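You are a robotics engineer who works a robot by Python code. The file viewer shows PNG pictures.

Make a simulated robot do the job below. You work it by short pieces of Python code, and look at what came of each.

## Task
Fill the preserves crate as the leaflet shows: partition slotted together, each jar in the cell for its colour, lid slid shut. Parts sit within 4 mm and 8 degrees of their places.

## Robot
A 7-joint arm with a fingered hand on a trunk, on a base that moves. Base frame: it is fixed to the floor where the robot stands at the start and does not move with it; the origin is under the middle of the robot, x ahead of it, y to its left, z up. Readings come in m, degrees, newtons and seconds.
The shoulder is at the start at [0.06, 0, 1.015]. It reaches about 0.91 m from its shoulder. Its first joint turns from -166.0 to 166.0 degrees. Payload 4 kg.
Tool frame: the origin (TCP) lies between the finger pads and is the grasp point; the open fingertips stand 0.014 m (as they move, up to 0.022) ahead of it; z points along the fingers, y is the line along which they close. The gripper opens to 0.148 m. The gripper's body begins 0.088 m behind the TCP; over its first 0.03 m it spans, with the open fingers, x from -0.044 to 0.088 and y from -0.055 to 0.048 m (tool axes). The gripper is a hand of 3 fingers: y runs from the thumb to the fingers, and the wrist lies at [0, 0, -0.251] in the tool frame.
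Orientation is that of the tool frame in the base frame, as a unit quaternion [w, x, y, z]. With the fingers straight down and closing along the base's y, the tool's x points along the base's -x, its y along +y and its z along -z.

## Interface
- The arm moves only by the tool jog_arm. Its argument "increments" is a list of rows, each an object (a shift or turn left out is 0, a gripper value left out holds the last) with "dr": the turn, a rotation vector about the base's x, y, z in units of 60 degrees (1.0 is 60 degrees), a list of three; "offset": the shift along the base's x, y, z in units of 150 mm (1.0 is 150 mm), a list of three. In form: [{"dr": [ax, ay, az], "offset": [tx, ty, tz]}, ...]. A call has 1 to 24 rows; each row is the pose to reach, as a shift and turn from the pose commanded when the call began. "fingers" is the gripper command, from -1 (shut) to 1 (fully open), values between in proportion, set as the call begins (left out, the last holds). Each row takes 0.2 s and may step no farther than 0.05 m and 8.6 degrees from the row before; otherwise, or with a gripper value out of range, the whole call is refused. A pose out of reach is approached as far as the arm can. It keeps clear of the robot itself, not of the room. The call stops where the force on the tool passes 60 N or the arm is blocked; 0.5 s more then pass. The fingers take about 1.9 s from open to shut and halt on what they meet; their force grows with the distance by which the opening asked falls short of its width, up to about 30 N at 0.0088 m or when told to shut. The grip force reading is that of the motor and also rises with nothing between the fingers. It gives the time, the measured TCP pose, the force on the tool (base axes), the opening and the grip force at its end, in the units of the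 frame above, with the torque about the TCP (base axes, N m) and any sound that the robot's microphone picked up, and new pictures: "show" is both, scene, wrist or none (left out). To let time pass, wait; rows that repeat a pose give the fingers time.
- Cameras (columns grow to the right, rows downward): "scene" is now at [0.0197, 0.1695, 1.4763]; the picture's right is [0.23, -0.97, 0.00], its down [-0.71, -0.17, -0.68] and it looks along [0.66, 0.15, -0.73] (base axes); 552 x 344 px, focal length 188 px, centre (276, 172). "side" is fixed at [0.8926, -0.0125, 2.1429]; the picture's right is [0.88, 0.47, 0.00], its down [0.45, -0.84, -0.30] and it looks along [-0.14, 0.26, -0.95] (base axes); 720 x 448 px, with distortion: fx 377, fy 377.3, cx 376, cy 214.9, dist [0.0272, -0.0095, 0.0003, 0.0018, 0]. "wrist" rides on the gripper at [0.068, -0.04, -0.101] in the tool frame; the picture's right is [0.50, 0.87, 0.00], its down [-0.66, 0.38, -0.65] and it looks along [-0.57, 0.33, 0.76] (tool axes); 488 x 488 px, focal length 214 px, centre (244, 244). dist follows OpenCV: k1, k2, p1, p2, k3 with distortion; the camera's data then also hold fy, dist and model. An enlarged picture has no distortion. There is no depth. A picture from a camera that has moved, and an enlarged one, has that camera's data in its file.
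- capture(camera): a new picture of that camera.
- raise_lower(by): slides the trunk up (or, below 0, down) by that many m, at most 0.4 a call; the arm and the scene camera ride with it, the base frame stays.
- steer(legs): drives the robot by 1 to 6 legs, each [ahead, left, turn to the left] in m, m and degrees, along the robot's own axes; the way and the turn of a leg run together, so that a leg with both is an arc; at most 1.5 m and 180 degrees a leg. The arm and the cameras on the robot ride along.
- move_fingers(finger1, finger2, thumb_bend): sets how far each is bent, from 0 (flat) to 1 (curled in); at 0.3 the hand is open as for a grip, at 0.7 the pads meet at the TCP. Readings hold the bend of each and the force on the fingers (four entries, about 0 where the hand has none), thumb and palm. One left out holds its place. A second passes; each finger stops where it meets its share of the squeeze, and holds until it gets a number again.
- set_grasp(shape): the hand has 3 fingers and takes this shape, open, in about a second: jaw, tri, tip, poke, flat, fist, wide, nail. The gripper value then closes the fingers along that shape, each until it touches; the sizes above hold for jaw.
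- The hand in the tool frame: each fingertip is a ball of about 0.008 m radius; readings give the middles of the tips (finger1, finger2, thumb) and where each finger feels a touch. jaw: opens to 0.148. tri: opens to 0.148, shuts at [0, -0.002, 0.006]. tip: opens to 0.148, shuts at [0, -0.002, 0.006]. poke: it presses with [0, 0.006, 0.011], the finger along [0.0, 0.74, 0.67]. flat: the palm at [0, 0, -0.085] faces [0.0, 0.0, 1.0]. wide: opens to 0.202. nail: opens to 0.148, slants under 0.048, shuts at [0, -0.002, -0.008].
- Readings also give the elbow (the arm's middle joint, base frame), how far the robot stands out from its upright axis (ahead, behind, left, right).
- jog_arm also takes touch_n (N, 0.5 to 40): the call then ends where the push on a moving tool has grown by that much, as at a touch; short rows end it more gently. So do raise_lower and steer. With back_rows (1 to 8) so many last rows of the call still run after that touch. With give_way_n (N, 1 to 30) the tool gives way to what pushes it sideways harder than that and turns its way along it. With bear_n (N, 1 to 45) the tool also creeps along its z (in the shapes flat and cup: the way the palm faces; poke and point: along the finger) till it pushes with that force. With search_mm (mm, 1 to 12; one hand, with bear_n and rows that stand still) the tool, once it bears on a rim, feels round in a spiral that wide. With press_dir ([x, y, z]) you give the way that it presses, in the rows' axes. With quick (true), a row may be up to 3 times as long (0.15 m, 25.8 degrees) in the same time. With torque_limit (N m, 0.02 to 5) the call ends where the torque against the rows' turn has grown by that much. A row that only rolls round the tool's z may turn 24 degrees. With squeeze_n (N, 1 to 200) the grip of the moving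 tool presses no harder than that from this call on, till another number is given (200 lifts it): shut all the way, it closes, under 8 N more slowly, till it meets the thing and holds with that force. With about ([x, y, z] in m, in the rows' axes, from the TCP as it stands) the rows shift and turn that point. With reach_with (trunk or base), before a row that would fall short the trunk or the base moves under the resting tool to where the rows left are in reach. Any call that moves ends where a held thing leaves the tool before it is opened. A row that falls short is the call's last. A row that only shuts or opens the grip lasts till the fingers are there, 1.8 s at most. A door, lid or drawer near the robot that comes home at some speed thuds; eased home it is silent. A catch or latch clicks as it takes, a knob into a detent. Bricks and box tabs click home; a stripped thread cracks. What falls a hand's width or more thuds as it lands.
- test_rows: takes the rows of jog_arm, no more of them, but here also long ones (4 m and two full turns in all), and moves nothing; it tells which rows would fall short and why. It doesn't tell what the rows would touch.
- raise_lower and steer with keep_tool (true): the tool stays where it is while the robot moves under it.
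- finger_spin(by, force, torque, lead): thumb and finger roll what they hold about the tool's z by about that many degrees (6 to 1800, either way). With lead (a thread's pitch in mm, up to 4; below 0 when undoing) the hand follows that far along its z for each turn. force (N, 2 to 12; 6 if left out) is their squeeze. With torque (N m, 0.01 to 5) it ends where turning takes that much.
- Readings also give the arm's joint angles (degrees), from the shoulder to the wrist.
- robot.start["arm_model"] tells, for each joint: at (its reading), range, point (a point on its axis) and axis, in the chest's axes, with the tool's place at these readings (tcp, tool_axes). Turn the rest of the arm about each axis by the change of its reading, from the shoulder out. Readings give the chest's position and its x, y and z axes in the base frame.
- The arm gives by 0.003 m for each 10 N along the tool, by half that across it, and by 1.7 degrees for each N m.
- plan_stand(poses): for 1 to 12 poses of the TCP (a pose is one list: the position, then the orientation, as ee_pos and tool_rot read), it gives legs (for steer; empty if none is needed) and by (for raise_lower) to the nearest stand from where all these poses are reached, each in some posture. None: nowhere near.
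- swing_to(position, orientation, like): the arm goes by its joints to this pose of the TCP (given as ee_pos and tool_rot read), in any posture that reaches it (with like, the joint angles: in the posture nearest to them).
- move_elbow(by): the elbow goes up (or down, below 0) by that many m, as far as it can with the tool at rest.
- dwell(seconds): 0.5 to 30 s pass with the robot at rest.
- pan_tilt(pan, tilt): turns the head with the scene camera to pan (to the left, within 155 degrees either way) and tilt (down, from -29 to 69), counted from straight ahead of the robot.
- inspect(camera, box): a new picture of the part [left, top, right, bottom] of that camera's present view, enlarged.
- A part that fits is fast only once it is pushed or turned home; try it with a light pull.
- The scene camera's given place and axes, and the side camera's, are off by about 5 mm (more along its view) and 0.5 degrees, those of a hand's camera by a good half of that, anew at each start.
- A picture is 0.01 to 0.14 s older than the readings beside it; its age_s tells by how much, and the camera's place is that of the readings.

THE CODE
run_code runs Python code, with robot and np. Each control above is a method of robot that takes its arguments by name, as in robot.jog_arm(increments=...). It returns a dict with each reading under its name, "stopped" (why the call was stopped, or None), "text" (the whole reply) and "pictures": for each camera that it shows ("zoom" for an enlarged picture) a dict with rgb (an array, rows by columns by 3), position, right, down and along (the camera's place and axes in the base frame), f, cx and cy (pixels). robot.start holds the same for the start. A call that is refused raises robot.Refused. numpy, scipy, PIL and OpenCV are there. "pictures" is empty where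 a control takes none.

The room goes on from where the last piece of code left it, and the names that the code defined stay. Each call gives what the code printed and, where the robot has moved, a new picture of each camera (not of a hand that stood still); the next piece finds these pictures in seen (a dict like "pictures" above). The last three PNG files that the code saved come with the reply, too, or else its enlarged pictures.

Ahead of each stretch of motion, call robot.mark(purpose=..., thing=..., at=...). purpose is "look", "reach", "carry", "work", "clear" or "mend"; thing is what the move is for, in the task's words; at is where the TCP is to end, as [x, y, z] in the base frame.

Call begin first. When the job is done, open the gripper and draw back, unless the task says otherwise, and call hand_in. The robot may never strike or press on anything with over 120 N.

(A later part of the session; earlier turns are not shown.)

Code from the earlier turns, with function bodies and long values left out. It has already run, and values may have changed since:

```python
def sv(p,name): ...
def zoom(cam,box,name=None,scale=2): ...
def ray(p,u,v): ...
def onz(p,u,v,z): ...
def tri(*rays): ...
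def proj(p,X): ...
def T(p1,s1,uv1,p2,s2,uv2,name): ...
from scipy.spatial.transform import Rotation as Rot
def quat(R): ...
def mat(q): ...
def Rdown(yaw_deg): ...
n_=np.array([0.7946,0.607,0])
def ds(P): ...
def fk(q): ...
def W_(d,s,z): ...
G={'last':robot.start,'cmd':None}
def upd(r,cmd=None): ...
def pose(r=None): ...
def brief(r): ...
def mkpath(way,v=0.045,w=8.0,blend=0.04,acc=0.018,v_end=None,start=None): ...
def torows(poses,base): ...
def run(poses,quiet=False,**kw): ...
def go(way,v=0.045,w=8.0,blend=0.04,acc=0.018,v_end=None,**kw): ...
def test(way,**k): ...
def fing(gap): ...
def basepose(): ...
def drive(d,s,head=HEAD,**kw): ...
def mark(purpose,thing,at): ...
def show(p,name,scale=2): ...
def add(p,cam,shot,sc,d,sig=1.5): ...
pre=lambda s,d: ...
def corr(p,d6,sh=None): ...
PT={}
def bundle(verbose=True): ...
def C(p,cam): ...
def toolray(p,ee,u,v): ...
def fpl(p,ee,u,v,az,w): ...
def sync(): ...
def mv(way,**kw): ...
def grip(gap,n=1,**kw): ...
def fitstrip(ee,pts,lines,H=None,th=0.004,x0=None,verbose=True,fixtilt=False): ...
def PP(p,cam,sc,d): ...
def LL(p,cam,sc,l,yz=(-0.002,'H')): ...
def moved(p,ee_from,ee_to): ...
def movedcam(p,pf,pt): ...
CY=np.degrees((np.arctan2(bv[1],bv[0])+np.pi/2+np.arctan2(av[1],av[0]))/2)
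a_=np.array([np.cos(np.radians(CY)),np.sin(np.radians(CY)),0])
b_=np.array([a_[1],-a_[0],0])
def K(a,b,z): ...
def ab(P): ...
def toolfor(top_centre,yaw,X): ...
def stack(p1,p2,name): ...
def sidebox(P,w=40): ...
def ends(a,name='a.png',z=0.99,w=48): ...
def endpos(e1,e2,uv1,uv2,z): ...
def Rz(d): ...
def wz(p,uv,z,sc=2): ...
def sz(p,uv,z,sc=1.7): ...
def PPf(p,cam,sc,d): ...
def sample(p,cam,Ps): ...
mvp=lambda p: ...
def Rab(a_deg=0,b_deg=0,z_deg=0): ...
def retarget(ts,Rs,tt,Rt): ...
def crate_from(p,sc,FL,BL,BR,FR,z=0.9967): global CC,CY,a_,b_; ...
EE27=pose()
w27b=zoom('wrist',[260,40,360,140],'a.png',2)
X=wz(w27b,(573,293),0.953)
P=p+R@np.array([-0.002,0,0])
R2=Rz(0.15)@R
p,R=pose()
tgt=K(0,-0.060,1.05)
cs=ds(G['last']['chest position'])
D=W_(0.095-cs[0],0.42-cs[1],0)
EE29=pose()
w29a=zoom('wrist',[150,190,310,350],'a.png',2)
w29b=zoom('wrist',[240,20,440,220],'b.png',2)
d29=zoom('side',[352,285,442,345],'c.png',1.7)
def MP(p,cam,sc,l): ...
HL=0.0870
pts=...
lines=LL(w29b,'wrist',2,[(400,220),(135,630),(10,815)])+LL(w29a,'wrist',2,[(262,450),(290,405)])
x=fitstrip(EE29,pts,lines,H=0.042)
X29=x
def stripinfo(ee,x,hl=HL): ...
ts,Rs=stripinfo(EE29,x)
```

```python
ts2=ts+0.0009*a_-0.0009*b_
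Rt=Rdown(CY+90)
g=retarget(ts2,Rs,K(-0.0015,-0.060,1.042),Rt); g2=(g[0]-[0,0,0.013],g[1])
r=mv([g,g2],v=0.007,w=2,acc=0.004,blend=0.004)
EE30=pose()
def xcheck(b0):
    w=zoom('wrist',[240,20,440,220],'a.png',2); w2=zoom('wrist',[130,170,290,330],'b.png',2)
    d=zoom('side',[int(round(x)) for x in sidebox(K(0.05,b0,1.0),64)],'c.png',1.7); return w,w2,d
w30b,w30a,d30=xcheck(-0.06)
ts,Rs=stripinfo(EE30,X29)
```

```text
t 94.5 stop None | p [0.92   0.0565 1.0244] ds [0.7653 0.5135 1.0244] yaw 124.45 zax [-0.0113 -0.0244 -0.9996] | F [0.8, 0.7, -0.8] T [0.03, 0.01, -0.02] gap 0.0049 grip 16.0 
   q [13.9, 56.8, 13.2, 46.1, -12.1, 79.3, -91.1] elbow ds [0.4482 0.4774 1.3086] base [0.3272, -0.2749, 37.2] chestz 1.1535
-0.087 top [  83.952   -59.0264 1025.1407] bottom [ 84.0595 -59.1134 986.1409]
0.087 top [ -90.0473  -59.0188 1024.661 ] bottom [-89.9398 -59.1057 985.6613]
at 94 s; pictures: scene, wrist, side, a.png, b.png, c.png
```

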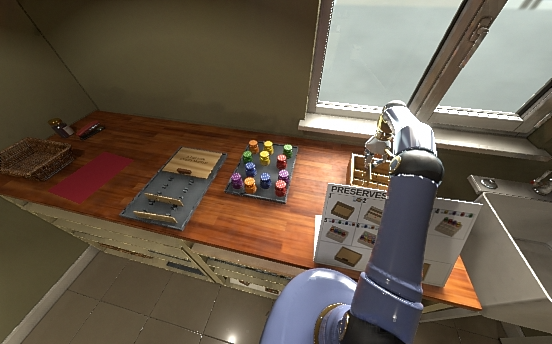

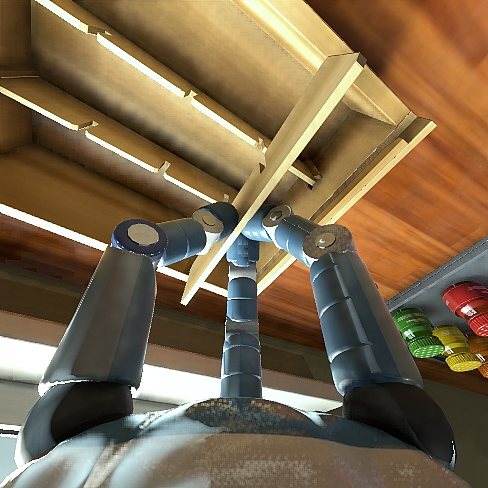

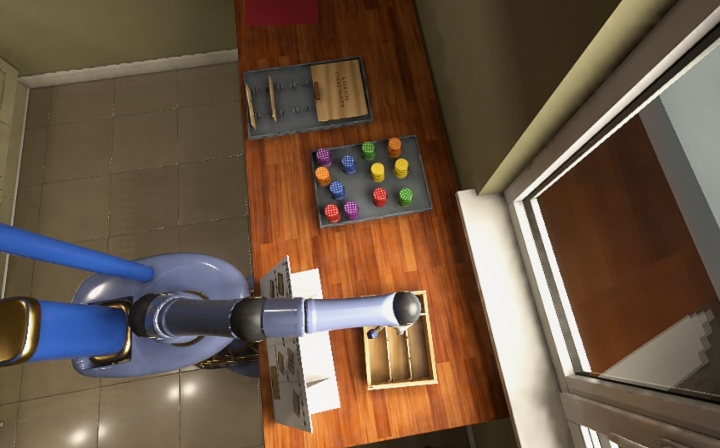

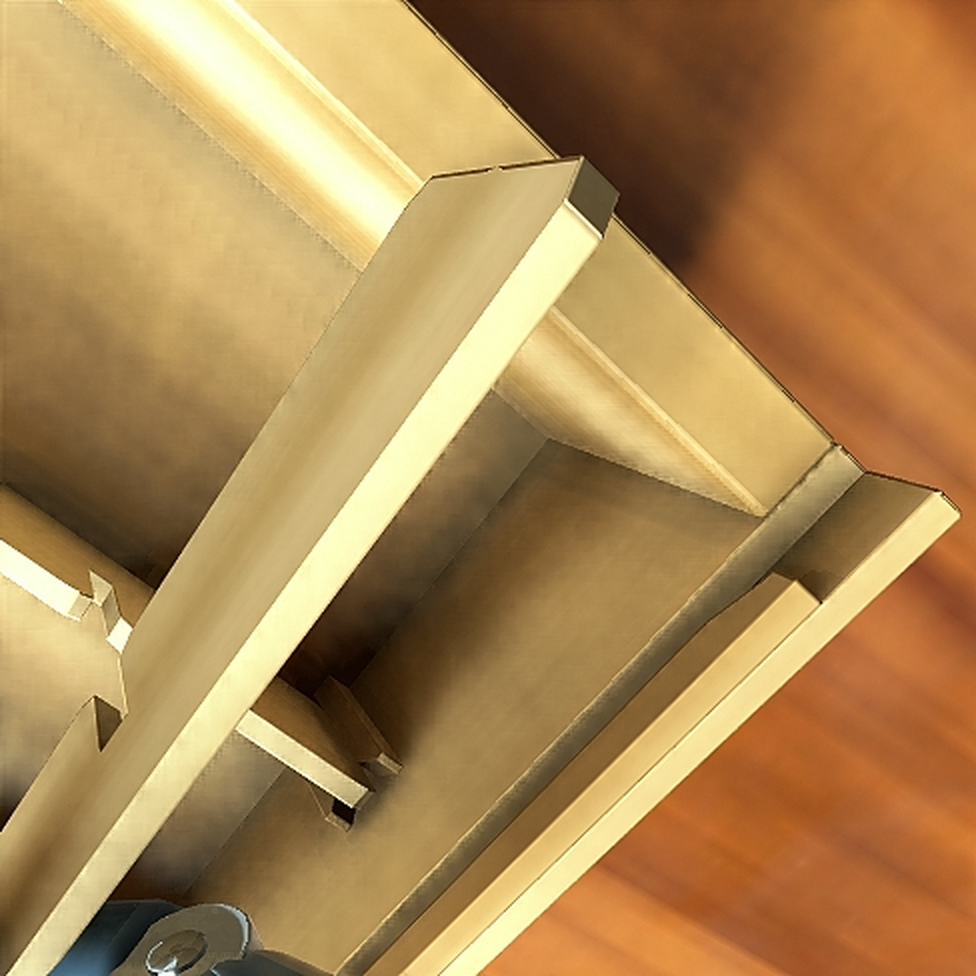

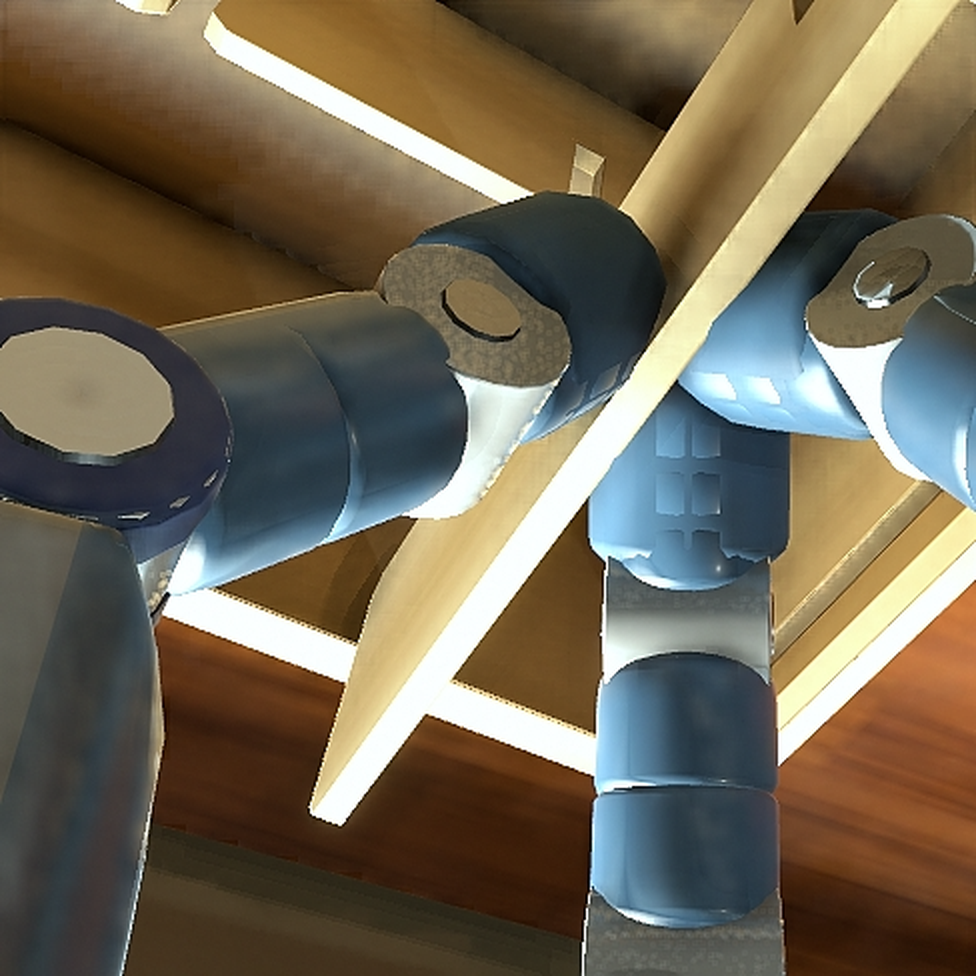

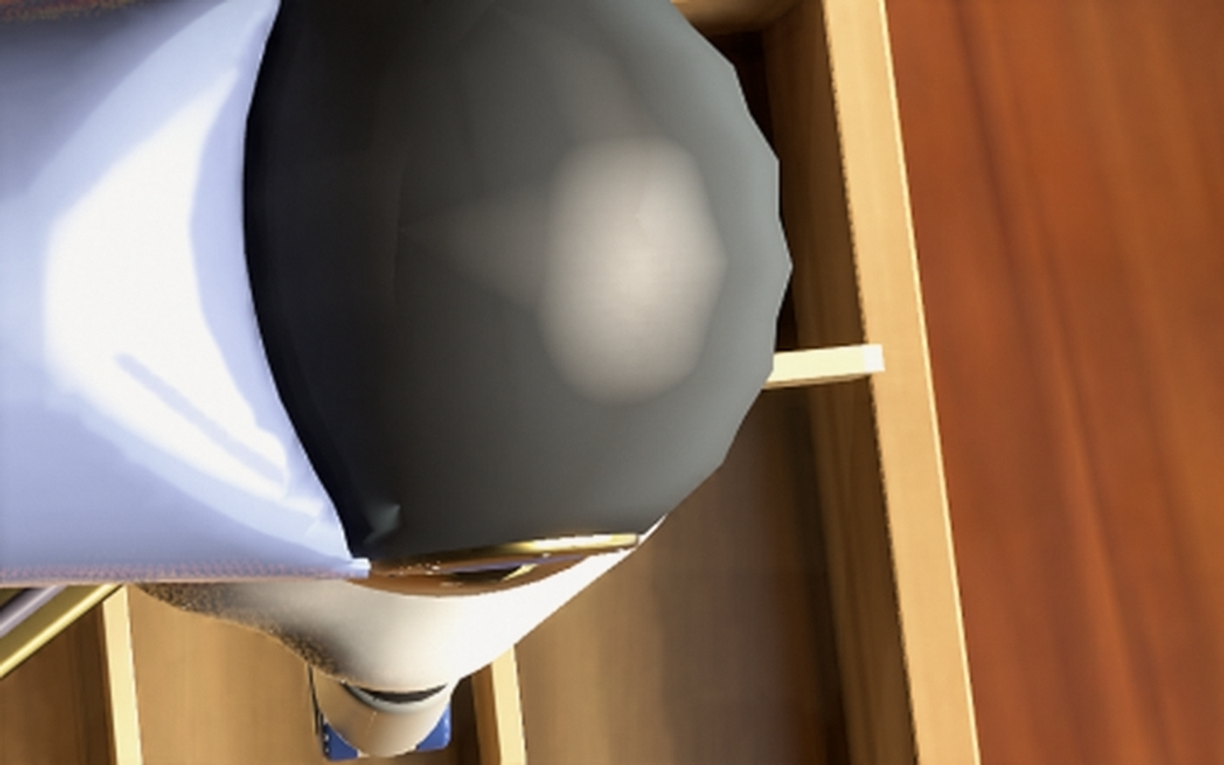

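```python
print('side far end',ab(sz(d30,(883,357),1.025))*1000,'wall',ab(sz(d30,(870,380),0.9967))*1000)
print('wrist FL',ab(wz(w30b,(961,511),0.9967))*1000,'slot',ab(wz(w30b,(77,606),0.956))*1000,'front wall',ab(wz(w30b,(765,517),0.982))*1000,ab(wz(w30b,(421,183),0.982))*1000,'floor corner',ab(wz(w30b,(551,437),0.9144))*1000)
print('strip end',ab(wz(w30b,(432,178),0.9887))*1000)
```

```text
side far end [  86.9949  -59.7547 1025.    ] wall [ 88.2856 -57.5729 996.7   ]
wrist FL [ -98.1495 -126.3409  996.7   ] slot [-30.2135 -54.8677 956.    ] front wall [ -88.8736 -117.5851  982.    ] [-89.1915 -58.1515 982.    ] floor corner [ -88.6789 -117.2699  914.4   ]
strip end [-88.8711 -57.2971 988.7   ]
at 94 s; pictures: none, as the robot has not moved
```

```python
p,R=pose(); p2=p+0.0008*a_
r=mv([(p2+[0,0,-0.0005],R),(p2+[0,0,-0.0745],R)],v=0.005,acc=0.0015,v_end=0.002,blend=0.001,touch_n=4)
EE31=pose(); ts,Rs=stripinfo(EE31,X29)
w31b,w31a,d31=xcheck(-0.06)
```

```text
t 96.2 stop stopped in row 6: the force on the tool changed by as much as was asked; the commanded pose now lies on the row's line, as far along as the tool got | p [0.9202 0.0563 1.0132] ds [0.7654 0.5138 1.0132] yaw 124.56 zax [-0.0137 -0.0231 -0.9996] | F [2.9, 0.9, 1.9] T [-0.02, 0.03, 0.02] gap 0.005 grip 16.2 
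   q [13.9, 57.5, 13.1, 47.1, -12.2, 77.6, -90.9] elbow ds [0.4498 0.4807 1.3042] base [0.3272, -0.2749, 37.2] chestz 1.153
-0.087 top [  84.0205  -58.9033 1013.8141] bottom [ 84.0736 -59.0876 974.8146]
0.087 top [ -89.979   -58.5708 1013.5758] bottom [-89.9259 -58.7552 974.5763]
at 96 s; pictures: scene, wrist, side, a.png, b.png, c.png
```

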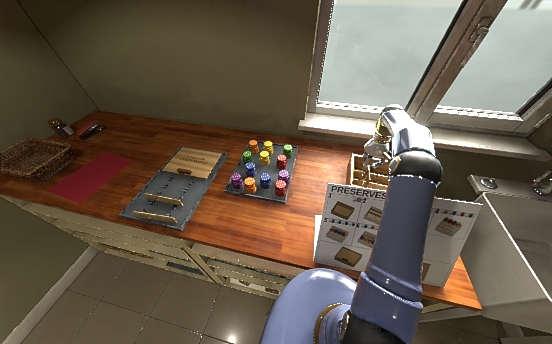

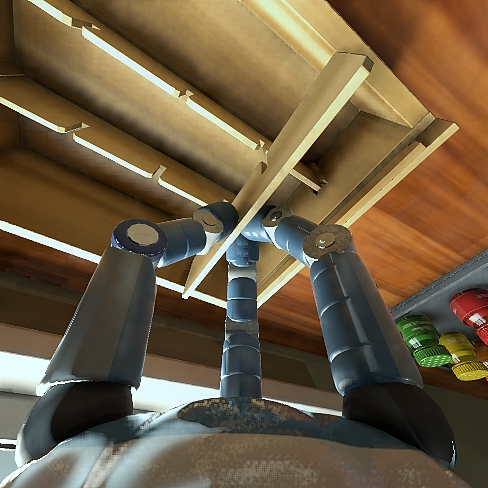

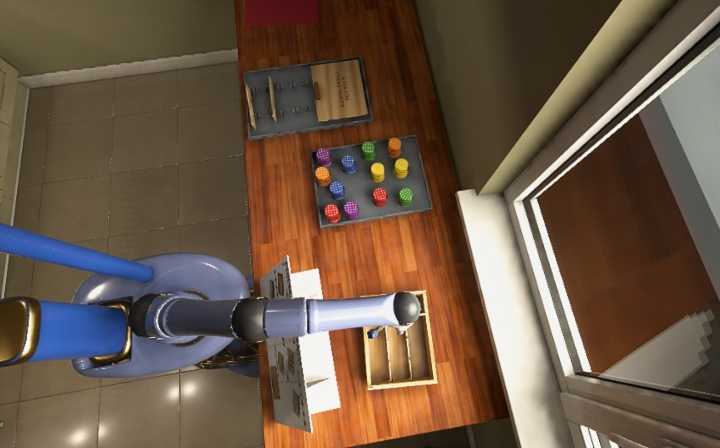

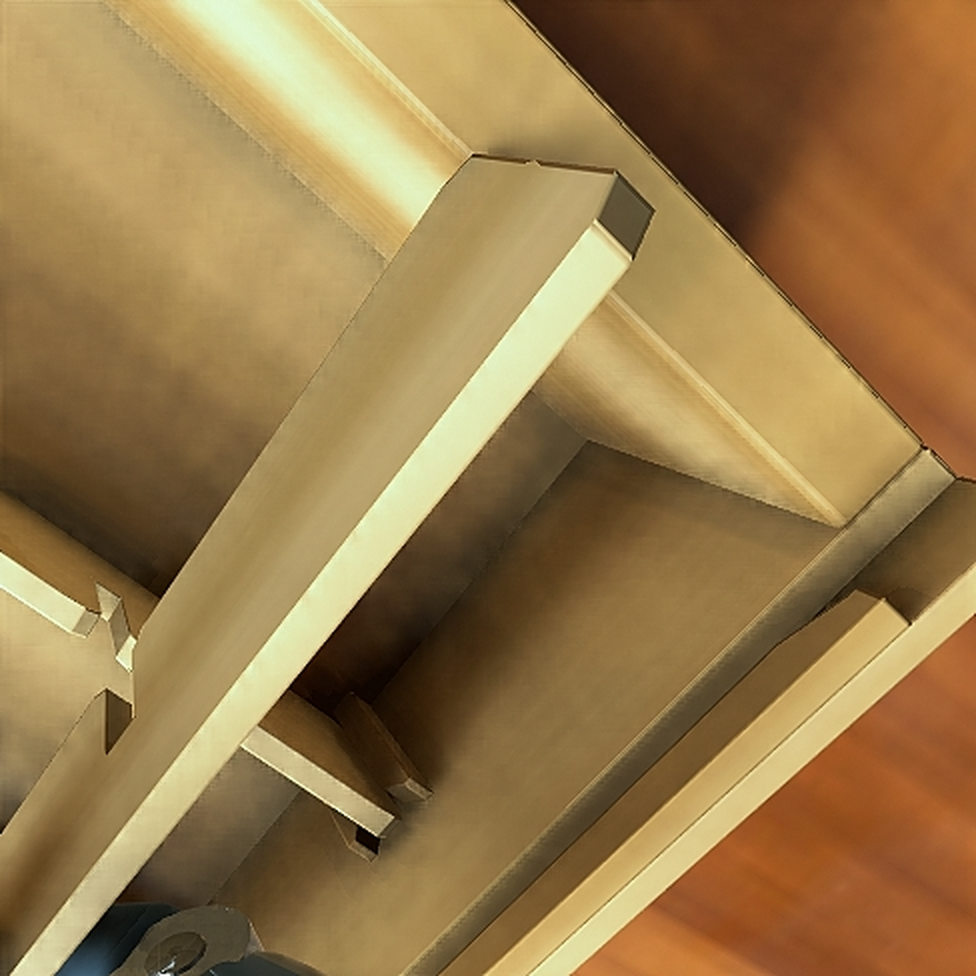

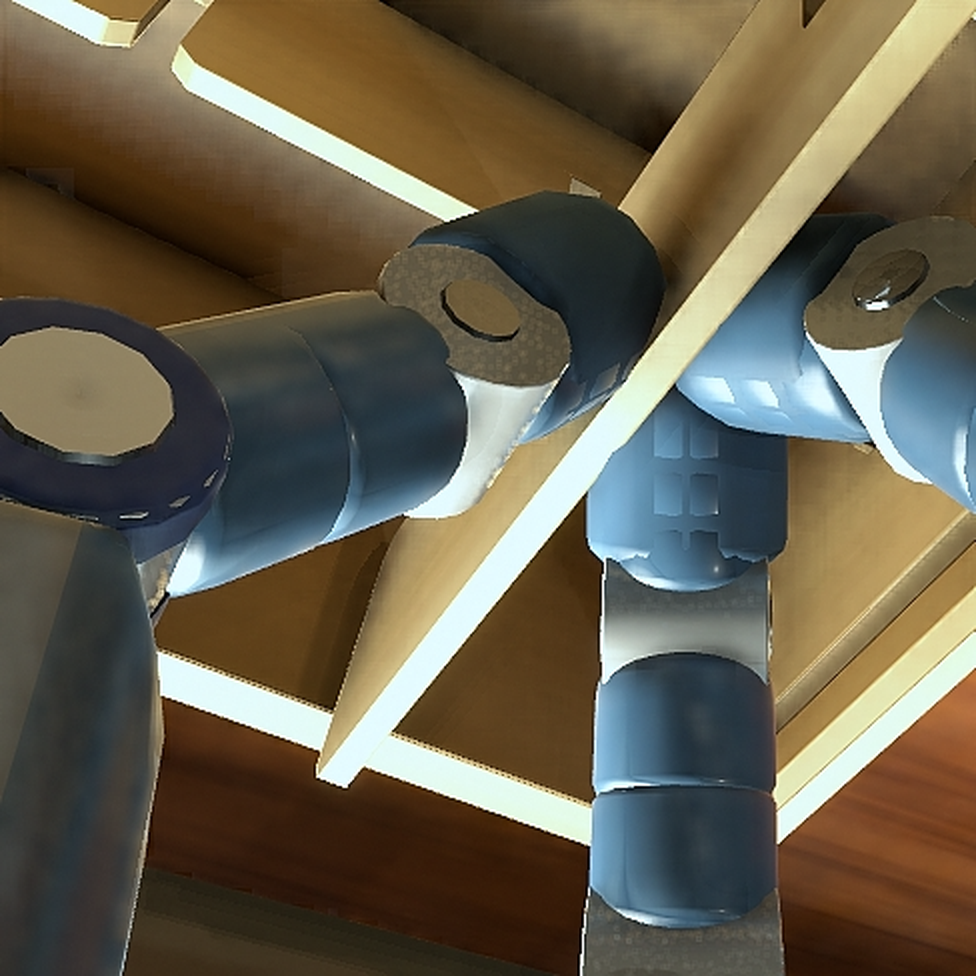

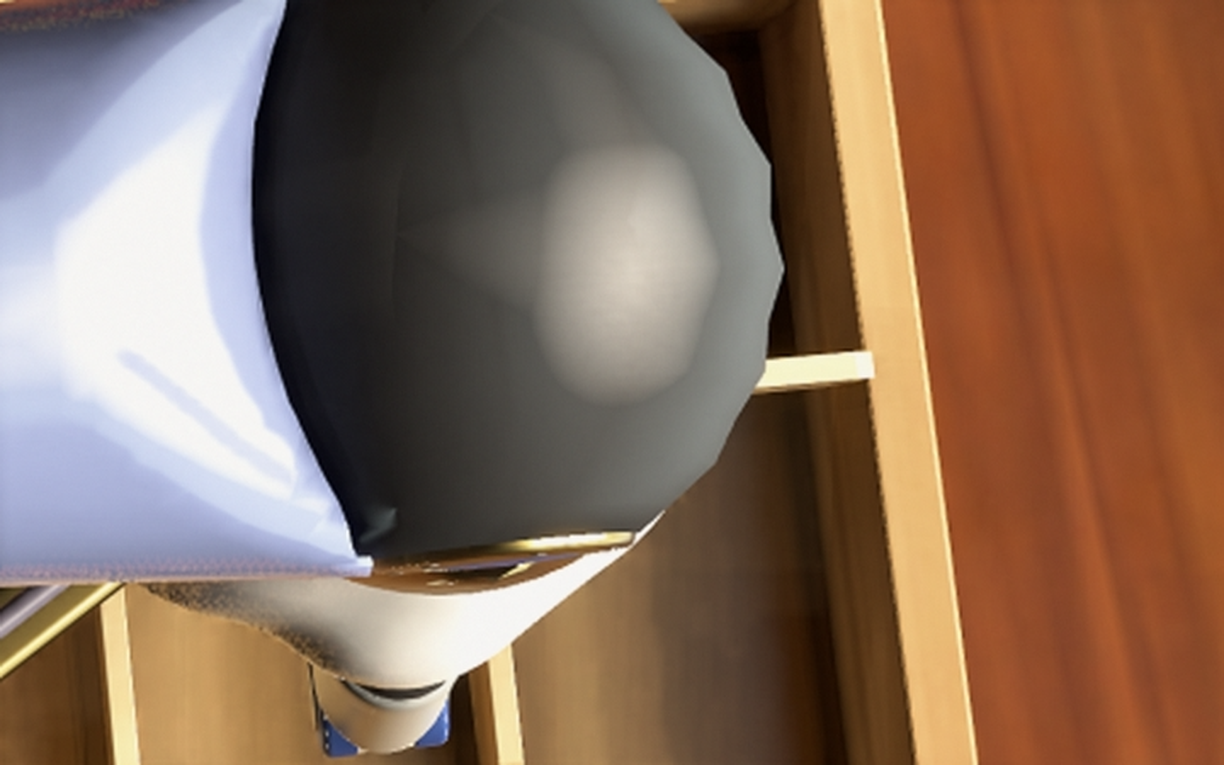

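```python
pts=MP(w31b,'wrist',2,[((595,221),[HL-.003,-.002,0]),((633,259),[HL-.003,.002,0]),((616,171),[HL,-.002,.003]),((655,210),[HL,.002,.003]),((472,154),[HL,-.002,.039])])+MP(w31a,'wrist',2,[((332,781),[-HL+.003,0,0])])
lines=LL(w31b,'wrist',2,[(430,205),(150,615),(10,820)])+LL(w31a,'wrist',2,[(400,520)])
x=fitstrip(EE31,pts,lines,H=0.042); X31=x; ts,Rs=stripinfo(EE31,x)
print('side far end',ab(sz(d31,(873,364),1.009))*1000,'wall',ab(sz(d31,(870,385),0.9967))*1000)
print('front wall',ab(wz(w31b,(846,528),0.982))*1000,ab(wz(w31b,(471,154),0.982))*1000,'floor corner',ab(wz(w31b,(588,440),0.9144))*1000,'back wall',ab(wz(w31a,(160,652),0.9967))*1000,ab(wz(w31a,(590,803),0.9967))*1000)
```

```text
strip t [ 0.9785 -1.9872 -3.2752] rot deg [-0.6989  2.869   1.9607] H 0.042 rms px 0.4255544577519024
-0.087 top [  86.819   -60.8334 1007.0695] bottom [ 83.9234 -60.8236 968.1771]
0.087 top [ -86.6968  -62.0076 1019.9876] bottom [-89.5924 -61.9978 981.0952]
side far end [  87.45    -59.4552 1009.    ] wall [ 88.1903 -56.8336 996.7   ]
front wall [ -89.5922 -120.6507  982.    ] [-89.7879 -60.3197 982.    ] floor corner [ -88.7683 -119.7029  914.4   ] back wall [ 88.5245 -34.8666 996.7   ] [  87.5864 -100.3597  996.7   ]
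at 96 s; pictures: none, as the robot has not moved
```

```python
mark('mend','short partition strip',K(0,-0.062,0.952))
g=retarget(ts,Rs,K(-0.0003,-0.0622,1.0245),Rt)
r=mv([g],v=0.004,w=1.5,acc=0.002)
EE32=pose(); ts,Rs=stripinfo(EE32,X31)
w32b,w32a,d32=xcheck(-0.06)
```

```text
t 97.2 stop None | p [0.9194 0.0565 1.0189] ds [0.7649 0.5132 1.0189] yaw 124.78 zax [ 0.0509  0.018  -0.9985] | F [-0.2, -0.8, 0.1] T [-0.02, 0.03, 0.03] gap 0.005 grip 16.1 
   q [15.2, 52.2, 13.6, 56.4, -12.0, 69.6, -90.4] elbow ds [0.4324 0.4845 1.3323] base [0.3272, -0.2749, 37.2] chestz 1.153
-0.087 top [  86.4857  -61.8533 1019.3487] bottom [ 86.5758 -61.8099 980.3489]
0.087 top [ -87.5135  -62.1836 1018.9467] bottom [-87.4234 -62.1401 979.9468]
at 97 s; pictures: scene, wrist, side, a.png, b.png, c.png
```

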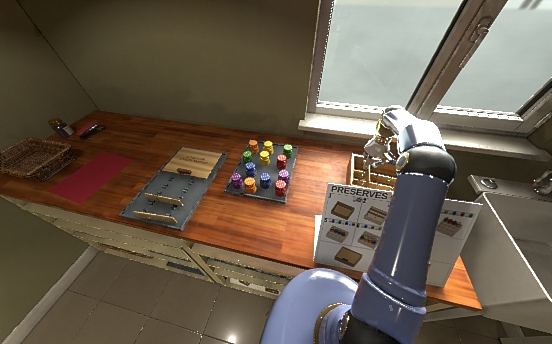

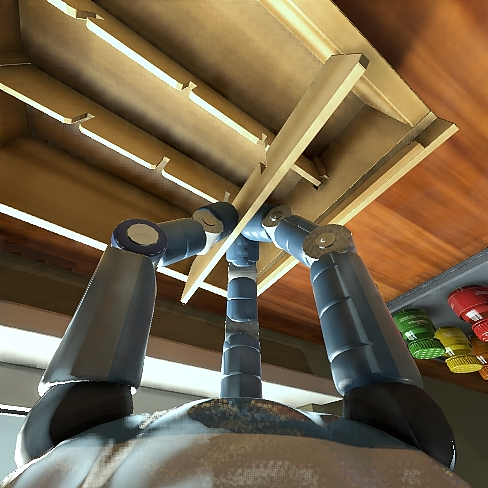

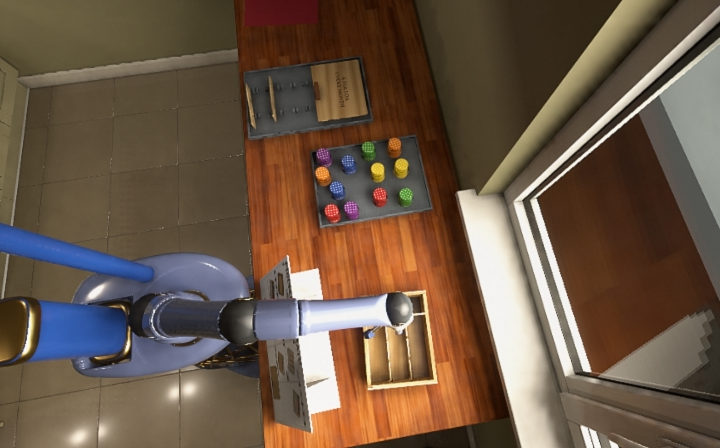

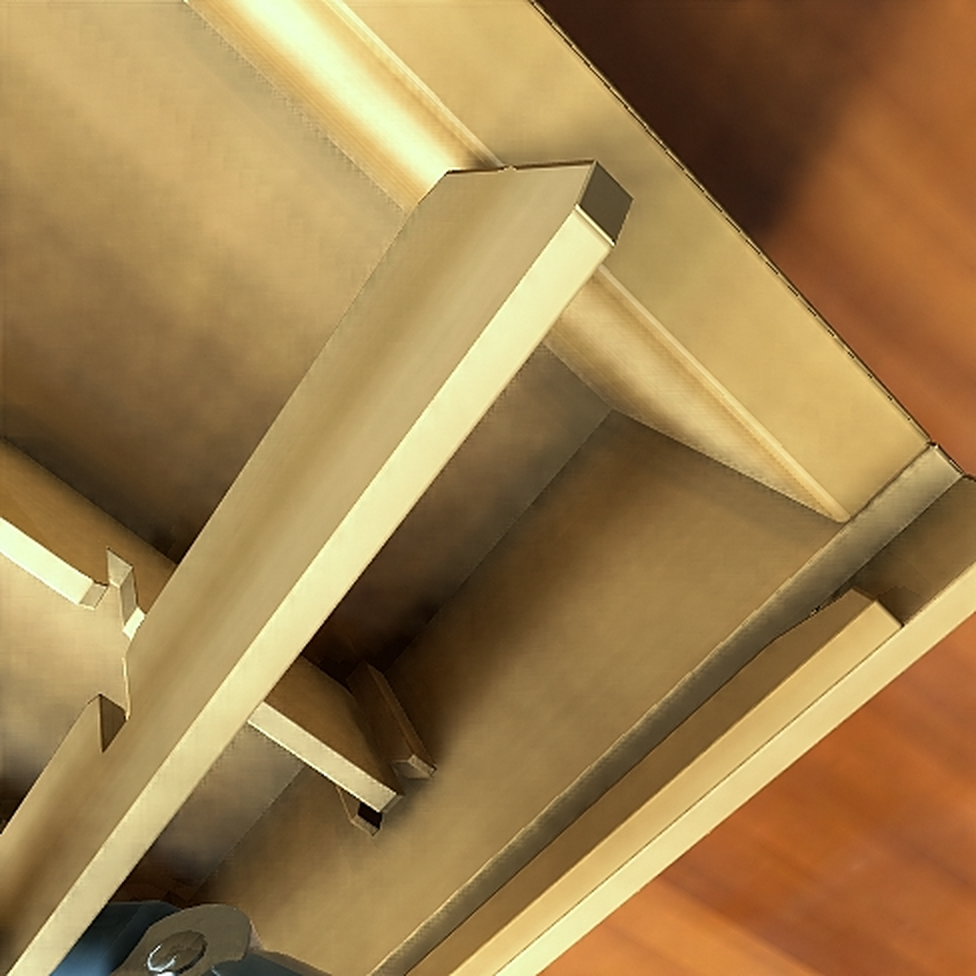

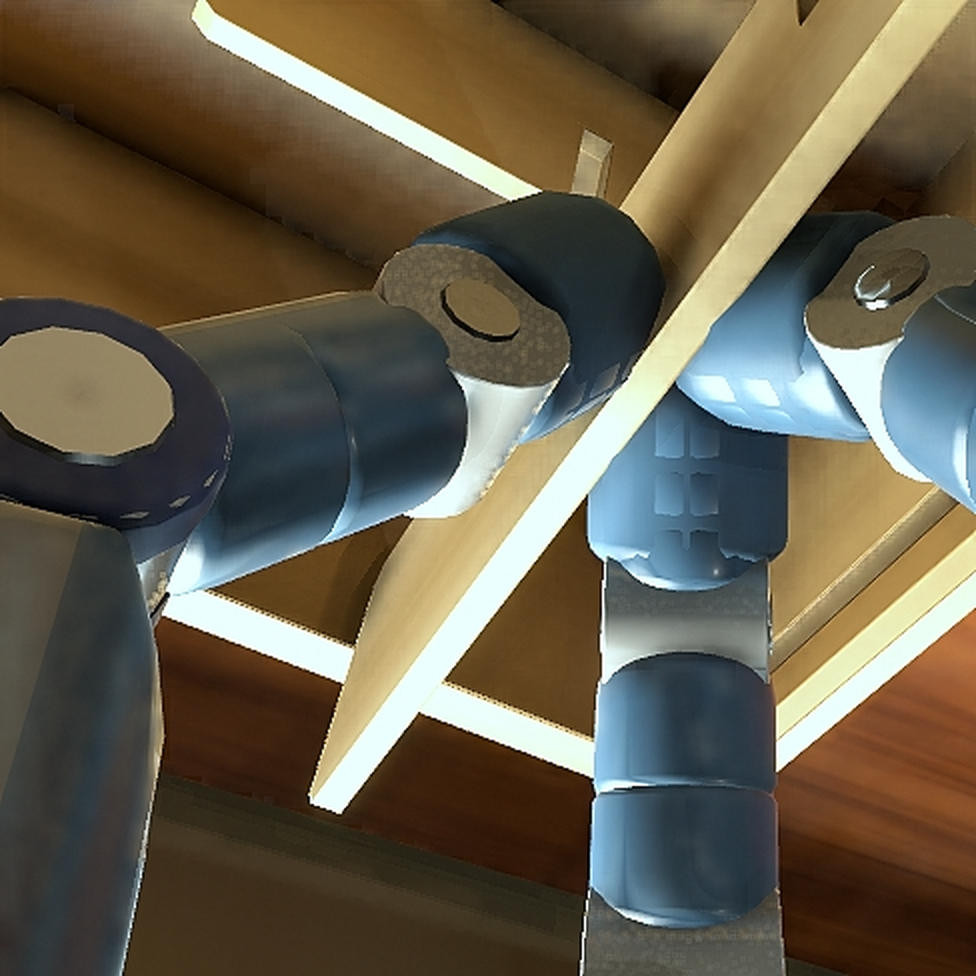

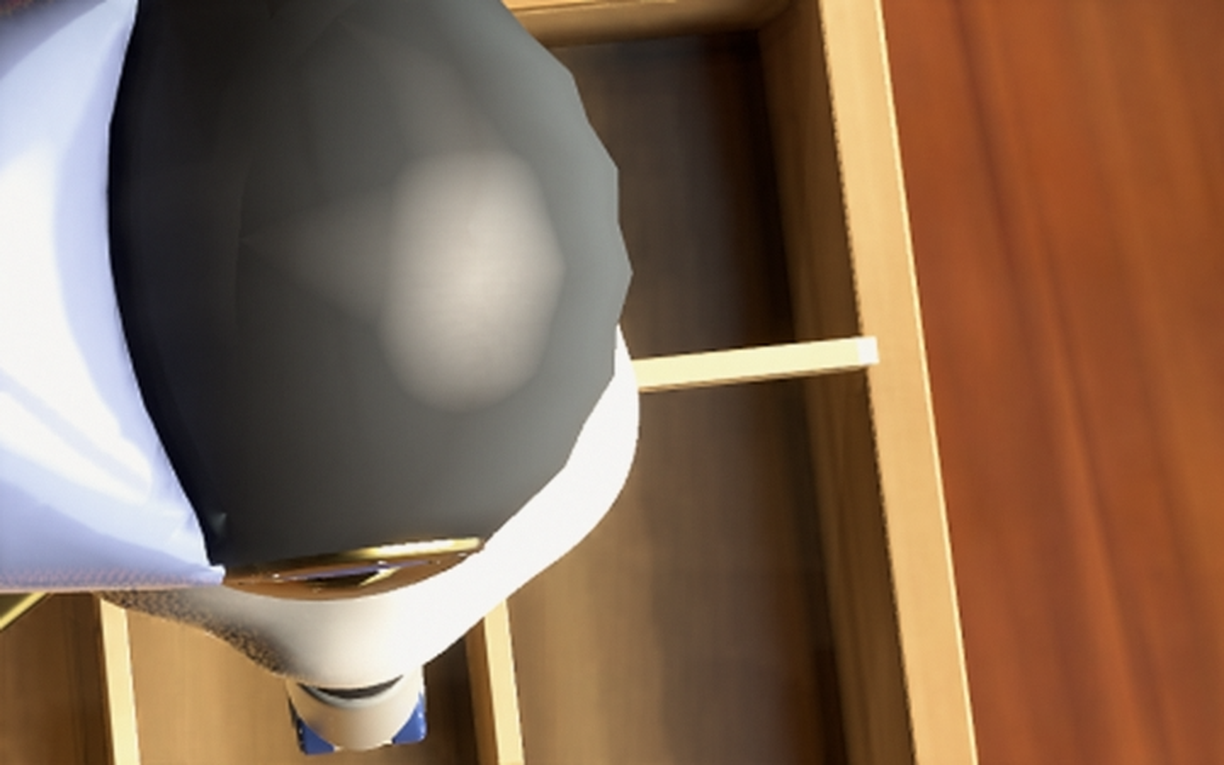

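```python
def fitS(ee,wb,wa,near,far,lb,la):
    ms=[[HL-.003,-.002,0],[HL-.003,.002,0],[HL,-.002,.003],[HL,.002,.003],[HL,-.002,.039]]
    pts=MP(wb,'wrist',2,list(zip(near,ms)))+MP(wa,'wrist',2,[(far,[-HL+.003,0,0])])
    return fitstrip(ee,pts,LL(wb,'wrist',2,lb)+LL(wa,'wrist',2,la),H=0.042)
X32=fitS(EE32,w32b,w32a,[(577,206),(614,245),(595,161),(633,200),(449,171)],(325,808),[(410,215),(145,615),(10,820)],[(412,520)])
ts,Rs=stripinfo(EE32,X32)
print('side far end',ab(sz(d32,(877,350),1.024))*1000,ab(sz(d32,(640,374),1.024))*1000,'wall',ab(sz(d32,(868,385),0.9967))*1000)
print('front wall',ab(wz(w32b,(849,521),0.982))*1000,ab(wz(w32b,(500,164),0.982))*1000,'floor corner',ab(wz(w32b,(611,407),0.9144))*1000,'back wall',ab(wz(w32a,(168,592),0.9967))*1000,ab(wz(w32a,(592,741),0.9967))*1000)
print('slot',ab(wz(w32b,(90,593),0.956))*1000)
```

```text
strip t [ 2.9093 -2.6578 -6.0944] rot deg [-1.108   0.2673  1.8531] H 0.042 rms px 0.34265091160283356
-0.087 top [  84.4696  -61.3714 1026.0132] bottom [ 86.3244 -61.6334 987.0582]
0.087 top [ -89.3335  -61.3166 1017.7373] bottom [-87.4786 -61.5785 978.7823]
side far end [  86.3583  -60.8847 1024.    ] [  50.4238  -60.583  1024.    ] wall [ 87.8837 -56.861  996.7   ]
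front wall [ -90.275  -121.0335  982.    ] [-90.5376 -63.2847 982.    ] floor corner [ -88.8127 -119.5425  914.4   ] back wall [ 94.2772 -33.4221 996.7   ] [  91.2966 -102.2743  996.7   ]
slot [-30.4759 -56.8136 956.    ]
at 97 s; pictures: none, as the robot has not moved
```

```python
bot=ts+Rs@[0,0,0.042]
tt=bot-0.0008*a_+[0,0,0.042-0.005]
g=retarget(ts,Rs,tt,Rt)
mark('carry','short partition strip',K(0,-0.062,0.952))
r=mv([g,(g[0]-[0,0,tt[2]-0.954],g[1])],v=0.005,w=1.5,acc=0.002,v_end=0.002,blend=0.002,touch_n=4)
EE33=pose(); ts,Rs=stripinfo(EE33,X32)
w33b,w33a,d33=xcheck(-0.06)
```

```text
t 101.2 stop stopped in row 17: the force on the tool changed by as much as was asked; the commanded pose now lies on the row's line, as far along as the tool got | p [0.92   0.0565 0.9511] ds [0.7653 0.5135 0.9511] yaw 124.69 zax [ 0.023  -0.0201 -0.9995] | F [-1.1, 0.2, 1.4] T [0.02, -0.02, 0.02] gap 0.0051 grip 16.3 
   q [14.1, 59.1, 12.4, 55.1, -13.3, 66.5, -89.6] elbow ds [0.452  0.4836 1.2983] base [0.3272, -0.2749, 37.2] chestz 1.153
-0.087 top [ 85.199  -60.9128 954.5529] bottom [ 85.3347 -60.5193 915.5552]
0.087 top [-88.7996 -61.2405 953.9442] bottom [-88.6639 -60.847  914.9464]
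at 101 s; pictures: scene, wrist, side, a.png, b.png, c.png
```

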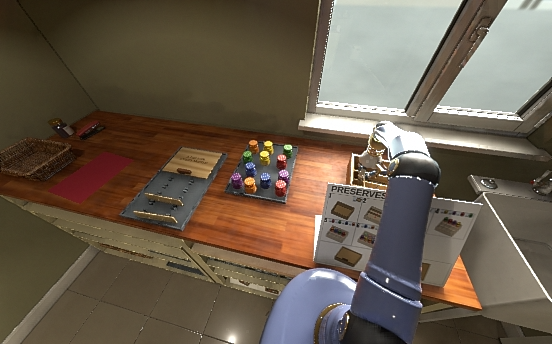

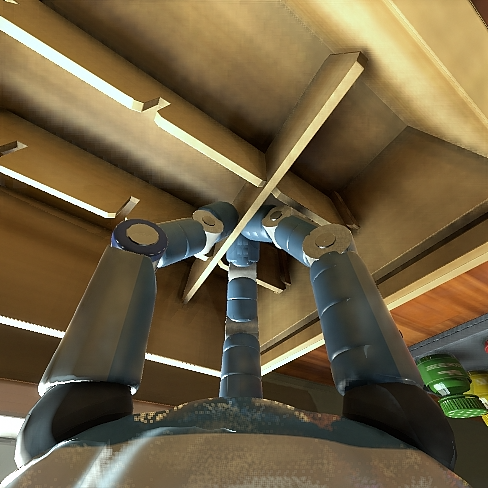

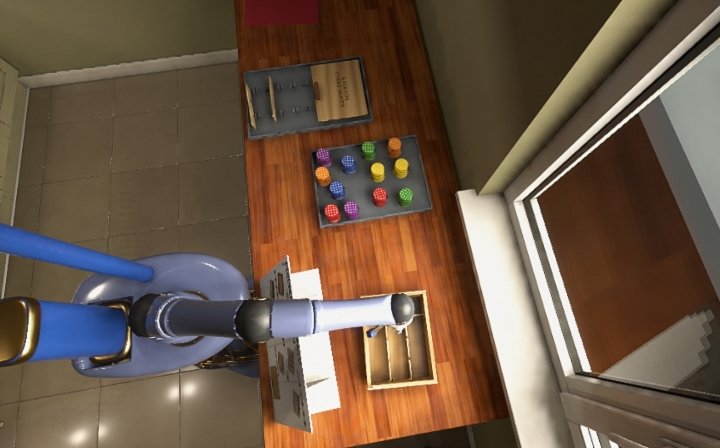

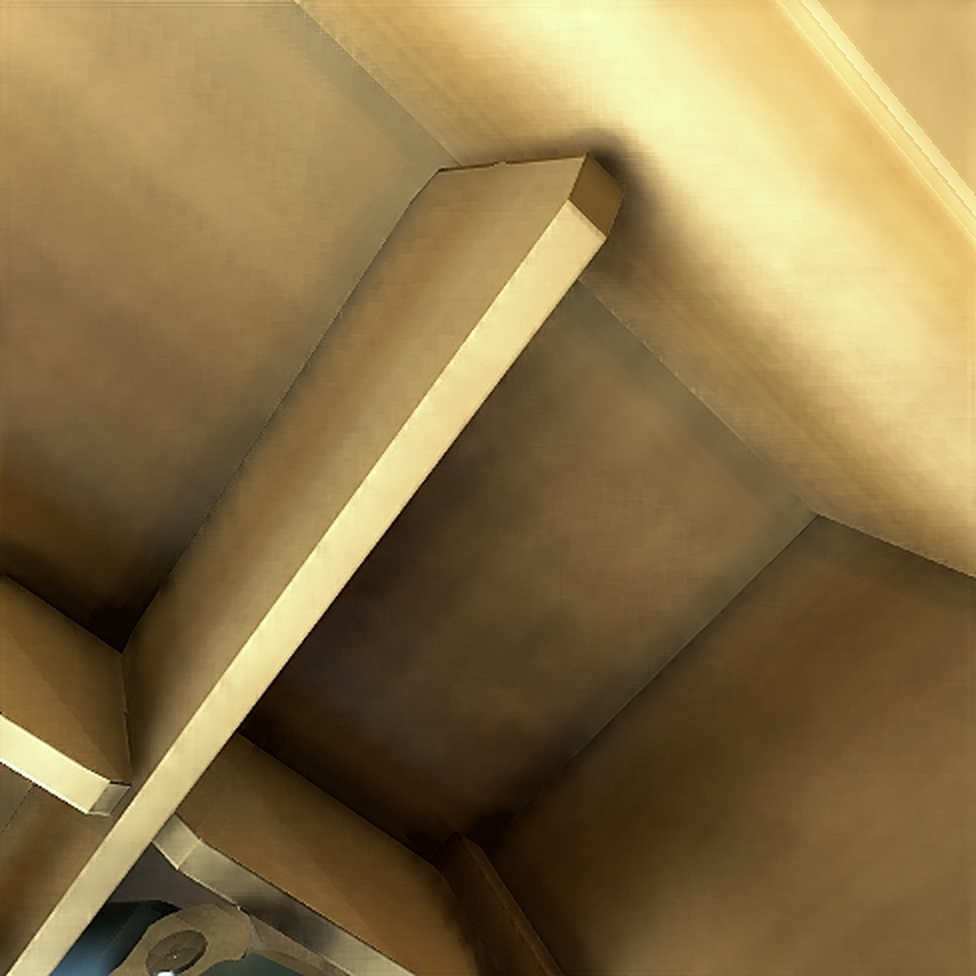

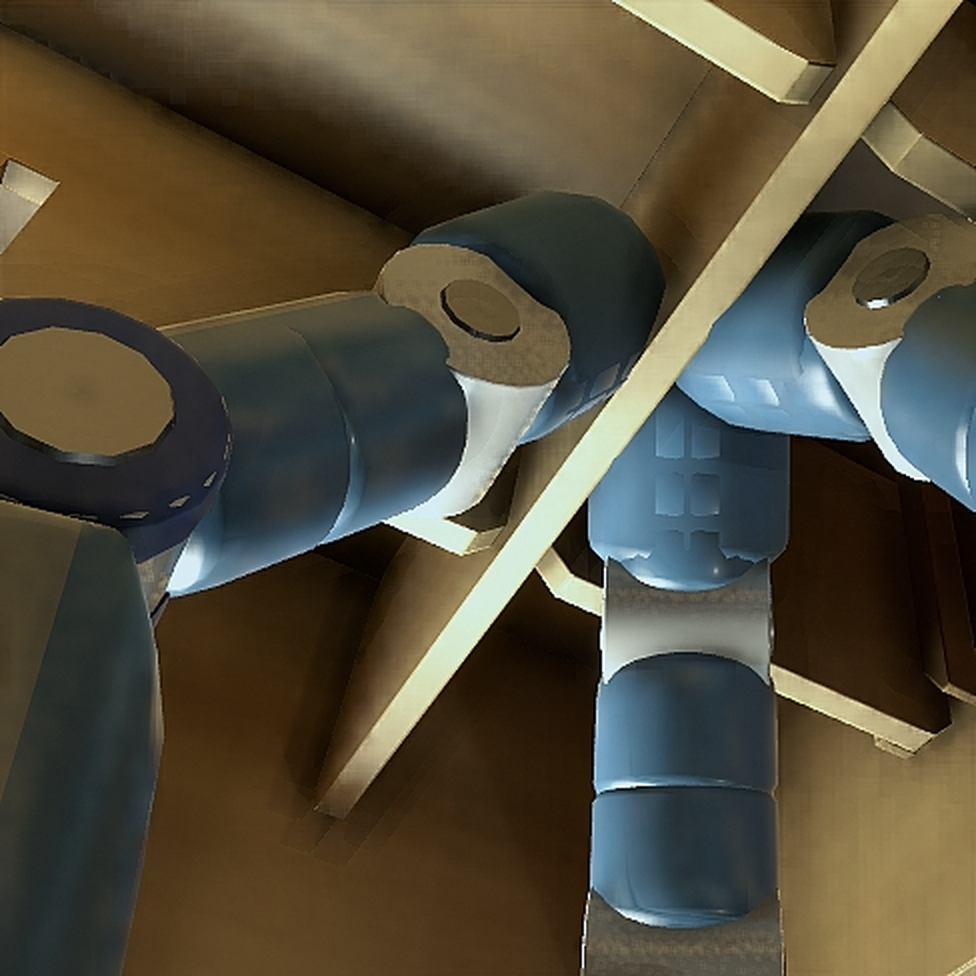

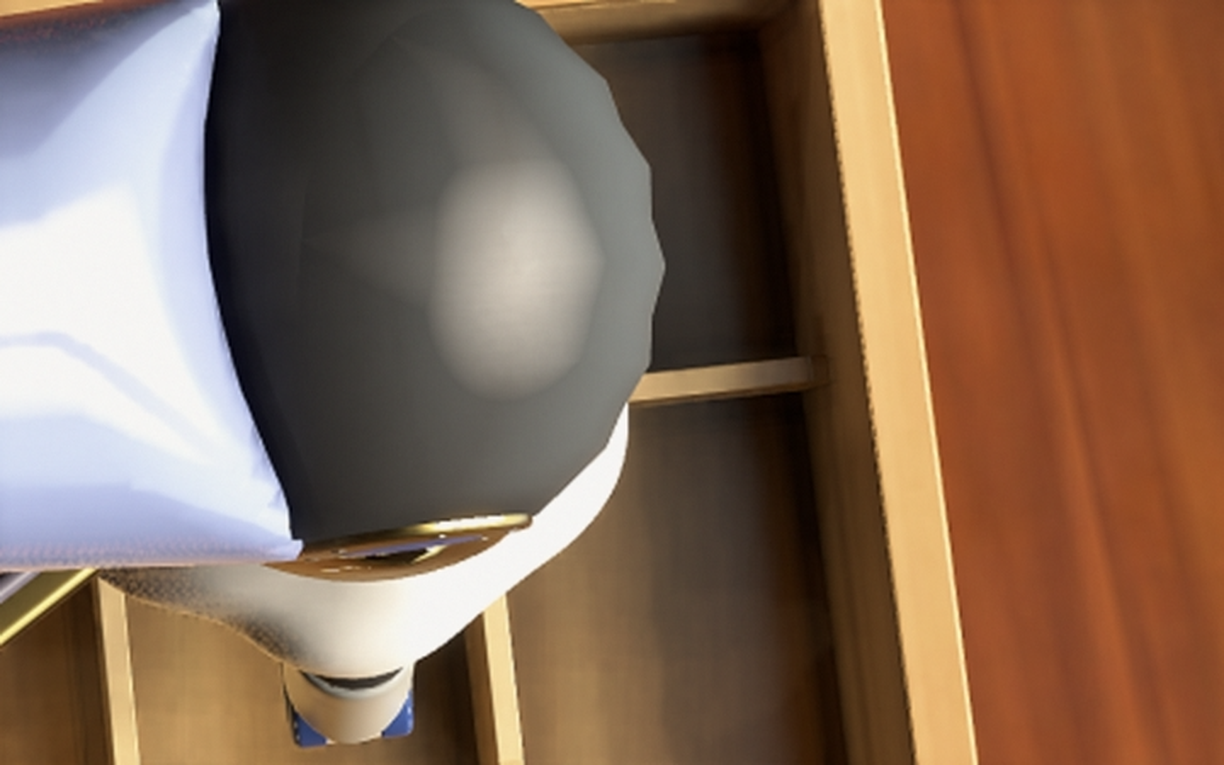

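```python
p,R=pose()
mark('clear','short partition strip',p+[0,0,0.085])
r=grip(0.012); print(r.get('touch'))
r=mv([(p+[0,0,0.04],R),(p+[0,0,0.085]-0.015*n_,Rz(-10)@Rdown(CY+90))],v=0.03,acc=0.012,blend=0.02)
def approachS(nm,s0,flip=0):
    c=(PT[nm+'a']+PT[nm+'b'])/2; yaw=np.degrees(np.arctan2(*(PT[nm+'b']-PT[nm+'a'])[[1,0]]))+90
    RS=Rdown(yaw+flip); P=c-RS@np.array([0,-0.003,0]); P[2]=0.985
    mark('reach','short partition strip',P-[0,0,0.035])
    r=drive(0.085,s0)
    d=zoom('side',[350,282,450,398],'c.png',1.7)
    way=[(P+[0,0,0.045],RS),(P,RS)]; sync(); t=test(way)
    assert 'every row' in t['text']
    r=mv(way,blend=0.035,fingers=fing(0.022),v_end=0.01); print(r['fingertips'])
    return d,zoom('wrist',[150,110,350,310],'a.png',2),zoom('wrist',[260,40,360,140],'b.png',2)
d34,w34,w34b=approachS('S2',0.17); EE34=pose()
```

```text
t 102.2 stop None | p [0.9198 0.0563 0.9511] ds [0.765  0.5136 0.9511] yaw 124.80 zax [ 0.023  -0.02   -0.9995] | F [-2.2, -1.3, 1.2] T [0.04, -0.02, 0.02] gap 0.0125 grip 0.1 
   q [14.1, 59.0, 12.5, 55.3, -13.2, 66.4, -89.7] elbow ds [0.4526 0.4831 1.2962] base [0.3272, -0.2749, 37.2] chestz 1.153
   tips [[0.0087, 0.0049, 0.004], [-0.0057, 0.0053, 0.0042], [-0.0005, -0.0138, 0.0047]] ff [0.1, 2.5, 0.1, 0.1, 0.1, 0.0]
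[None, [-0.0266, 0.0137, -0.0026], None]
t 103.6 stop None | p [0.9103 0.0486 1.0377] ds [0.7528 0.5139 1.0377] yaw 112.96 zax [-0.0028  0.0035 -1.    ] | F [-0.6, -0.6, 0.0] T [0.02, -0.01, 0.02] gap 0.0118 grip 0.0 
   q [14.8, 51.6, 11.9, 53.9, -9.3, 75.4, -80.6] elbow ds [0.4327 0.4814 1.3356] base [0.3272, -0.2749, 37.2] chestz 1.153
t 105.7 stop None | p [0.7551 0.2363 1.0375] ds [0.7434 0.2706 1.0375] yaw 112.96 zax [-0.0047  0.0031 -1.    ] | F [-0.7, 0.4, 0.4] T [0.04, 0.04, 0.02] gap 0.0119 grip 0.0 
   q [14.8, 51.7, 11.9, 53.8, -9.4, 75.5, -80.6] elbow ds [0.4236 0.2381 1.3335] base [0.1752, -0.0846, 37.5] chestz 1.1541
   base ds [0.0879 0.1736 0.    ] chest ds [0.0857 0.1722 1.1541]
18 every row is in reach
fingertips at the last pose, as now bent (base frame): [[0.161, 0.558, 0.978], [0.176, 0.539, 0.978], [0.152, 0.536, 0.978]]
t 109.8 stop None | p [0.1621 0.543  0.984 ] ds [ 0.4584 -0.3331  0.984 ] yaw 37.28 zax [ 0.     -0.0045 -1.    ] | F [0.1, -0.2, -0.8] T [-0.02, -0.01, -0.02] gap 0.0229 grip 0.0 
   q [-56.8, 51.5, 2.7, 62.8, -2.2, 66.0, 59.4] elbow ds [ 0.3013 -0.0702  1.3338] base [0.1754, -0.0849, 37.5] chestz 1.1541
[[0.0162, 0.0086, 0.0065], [-0.017, 0.0095, 0.0061], [0.0002, -0.0189, 0.0063]]
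at 110 s; pictures: scene, wrist, side, c.png, a.png, b.png
```

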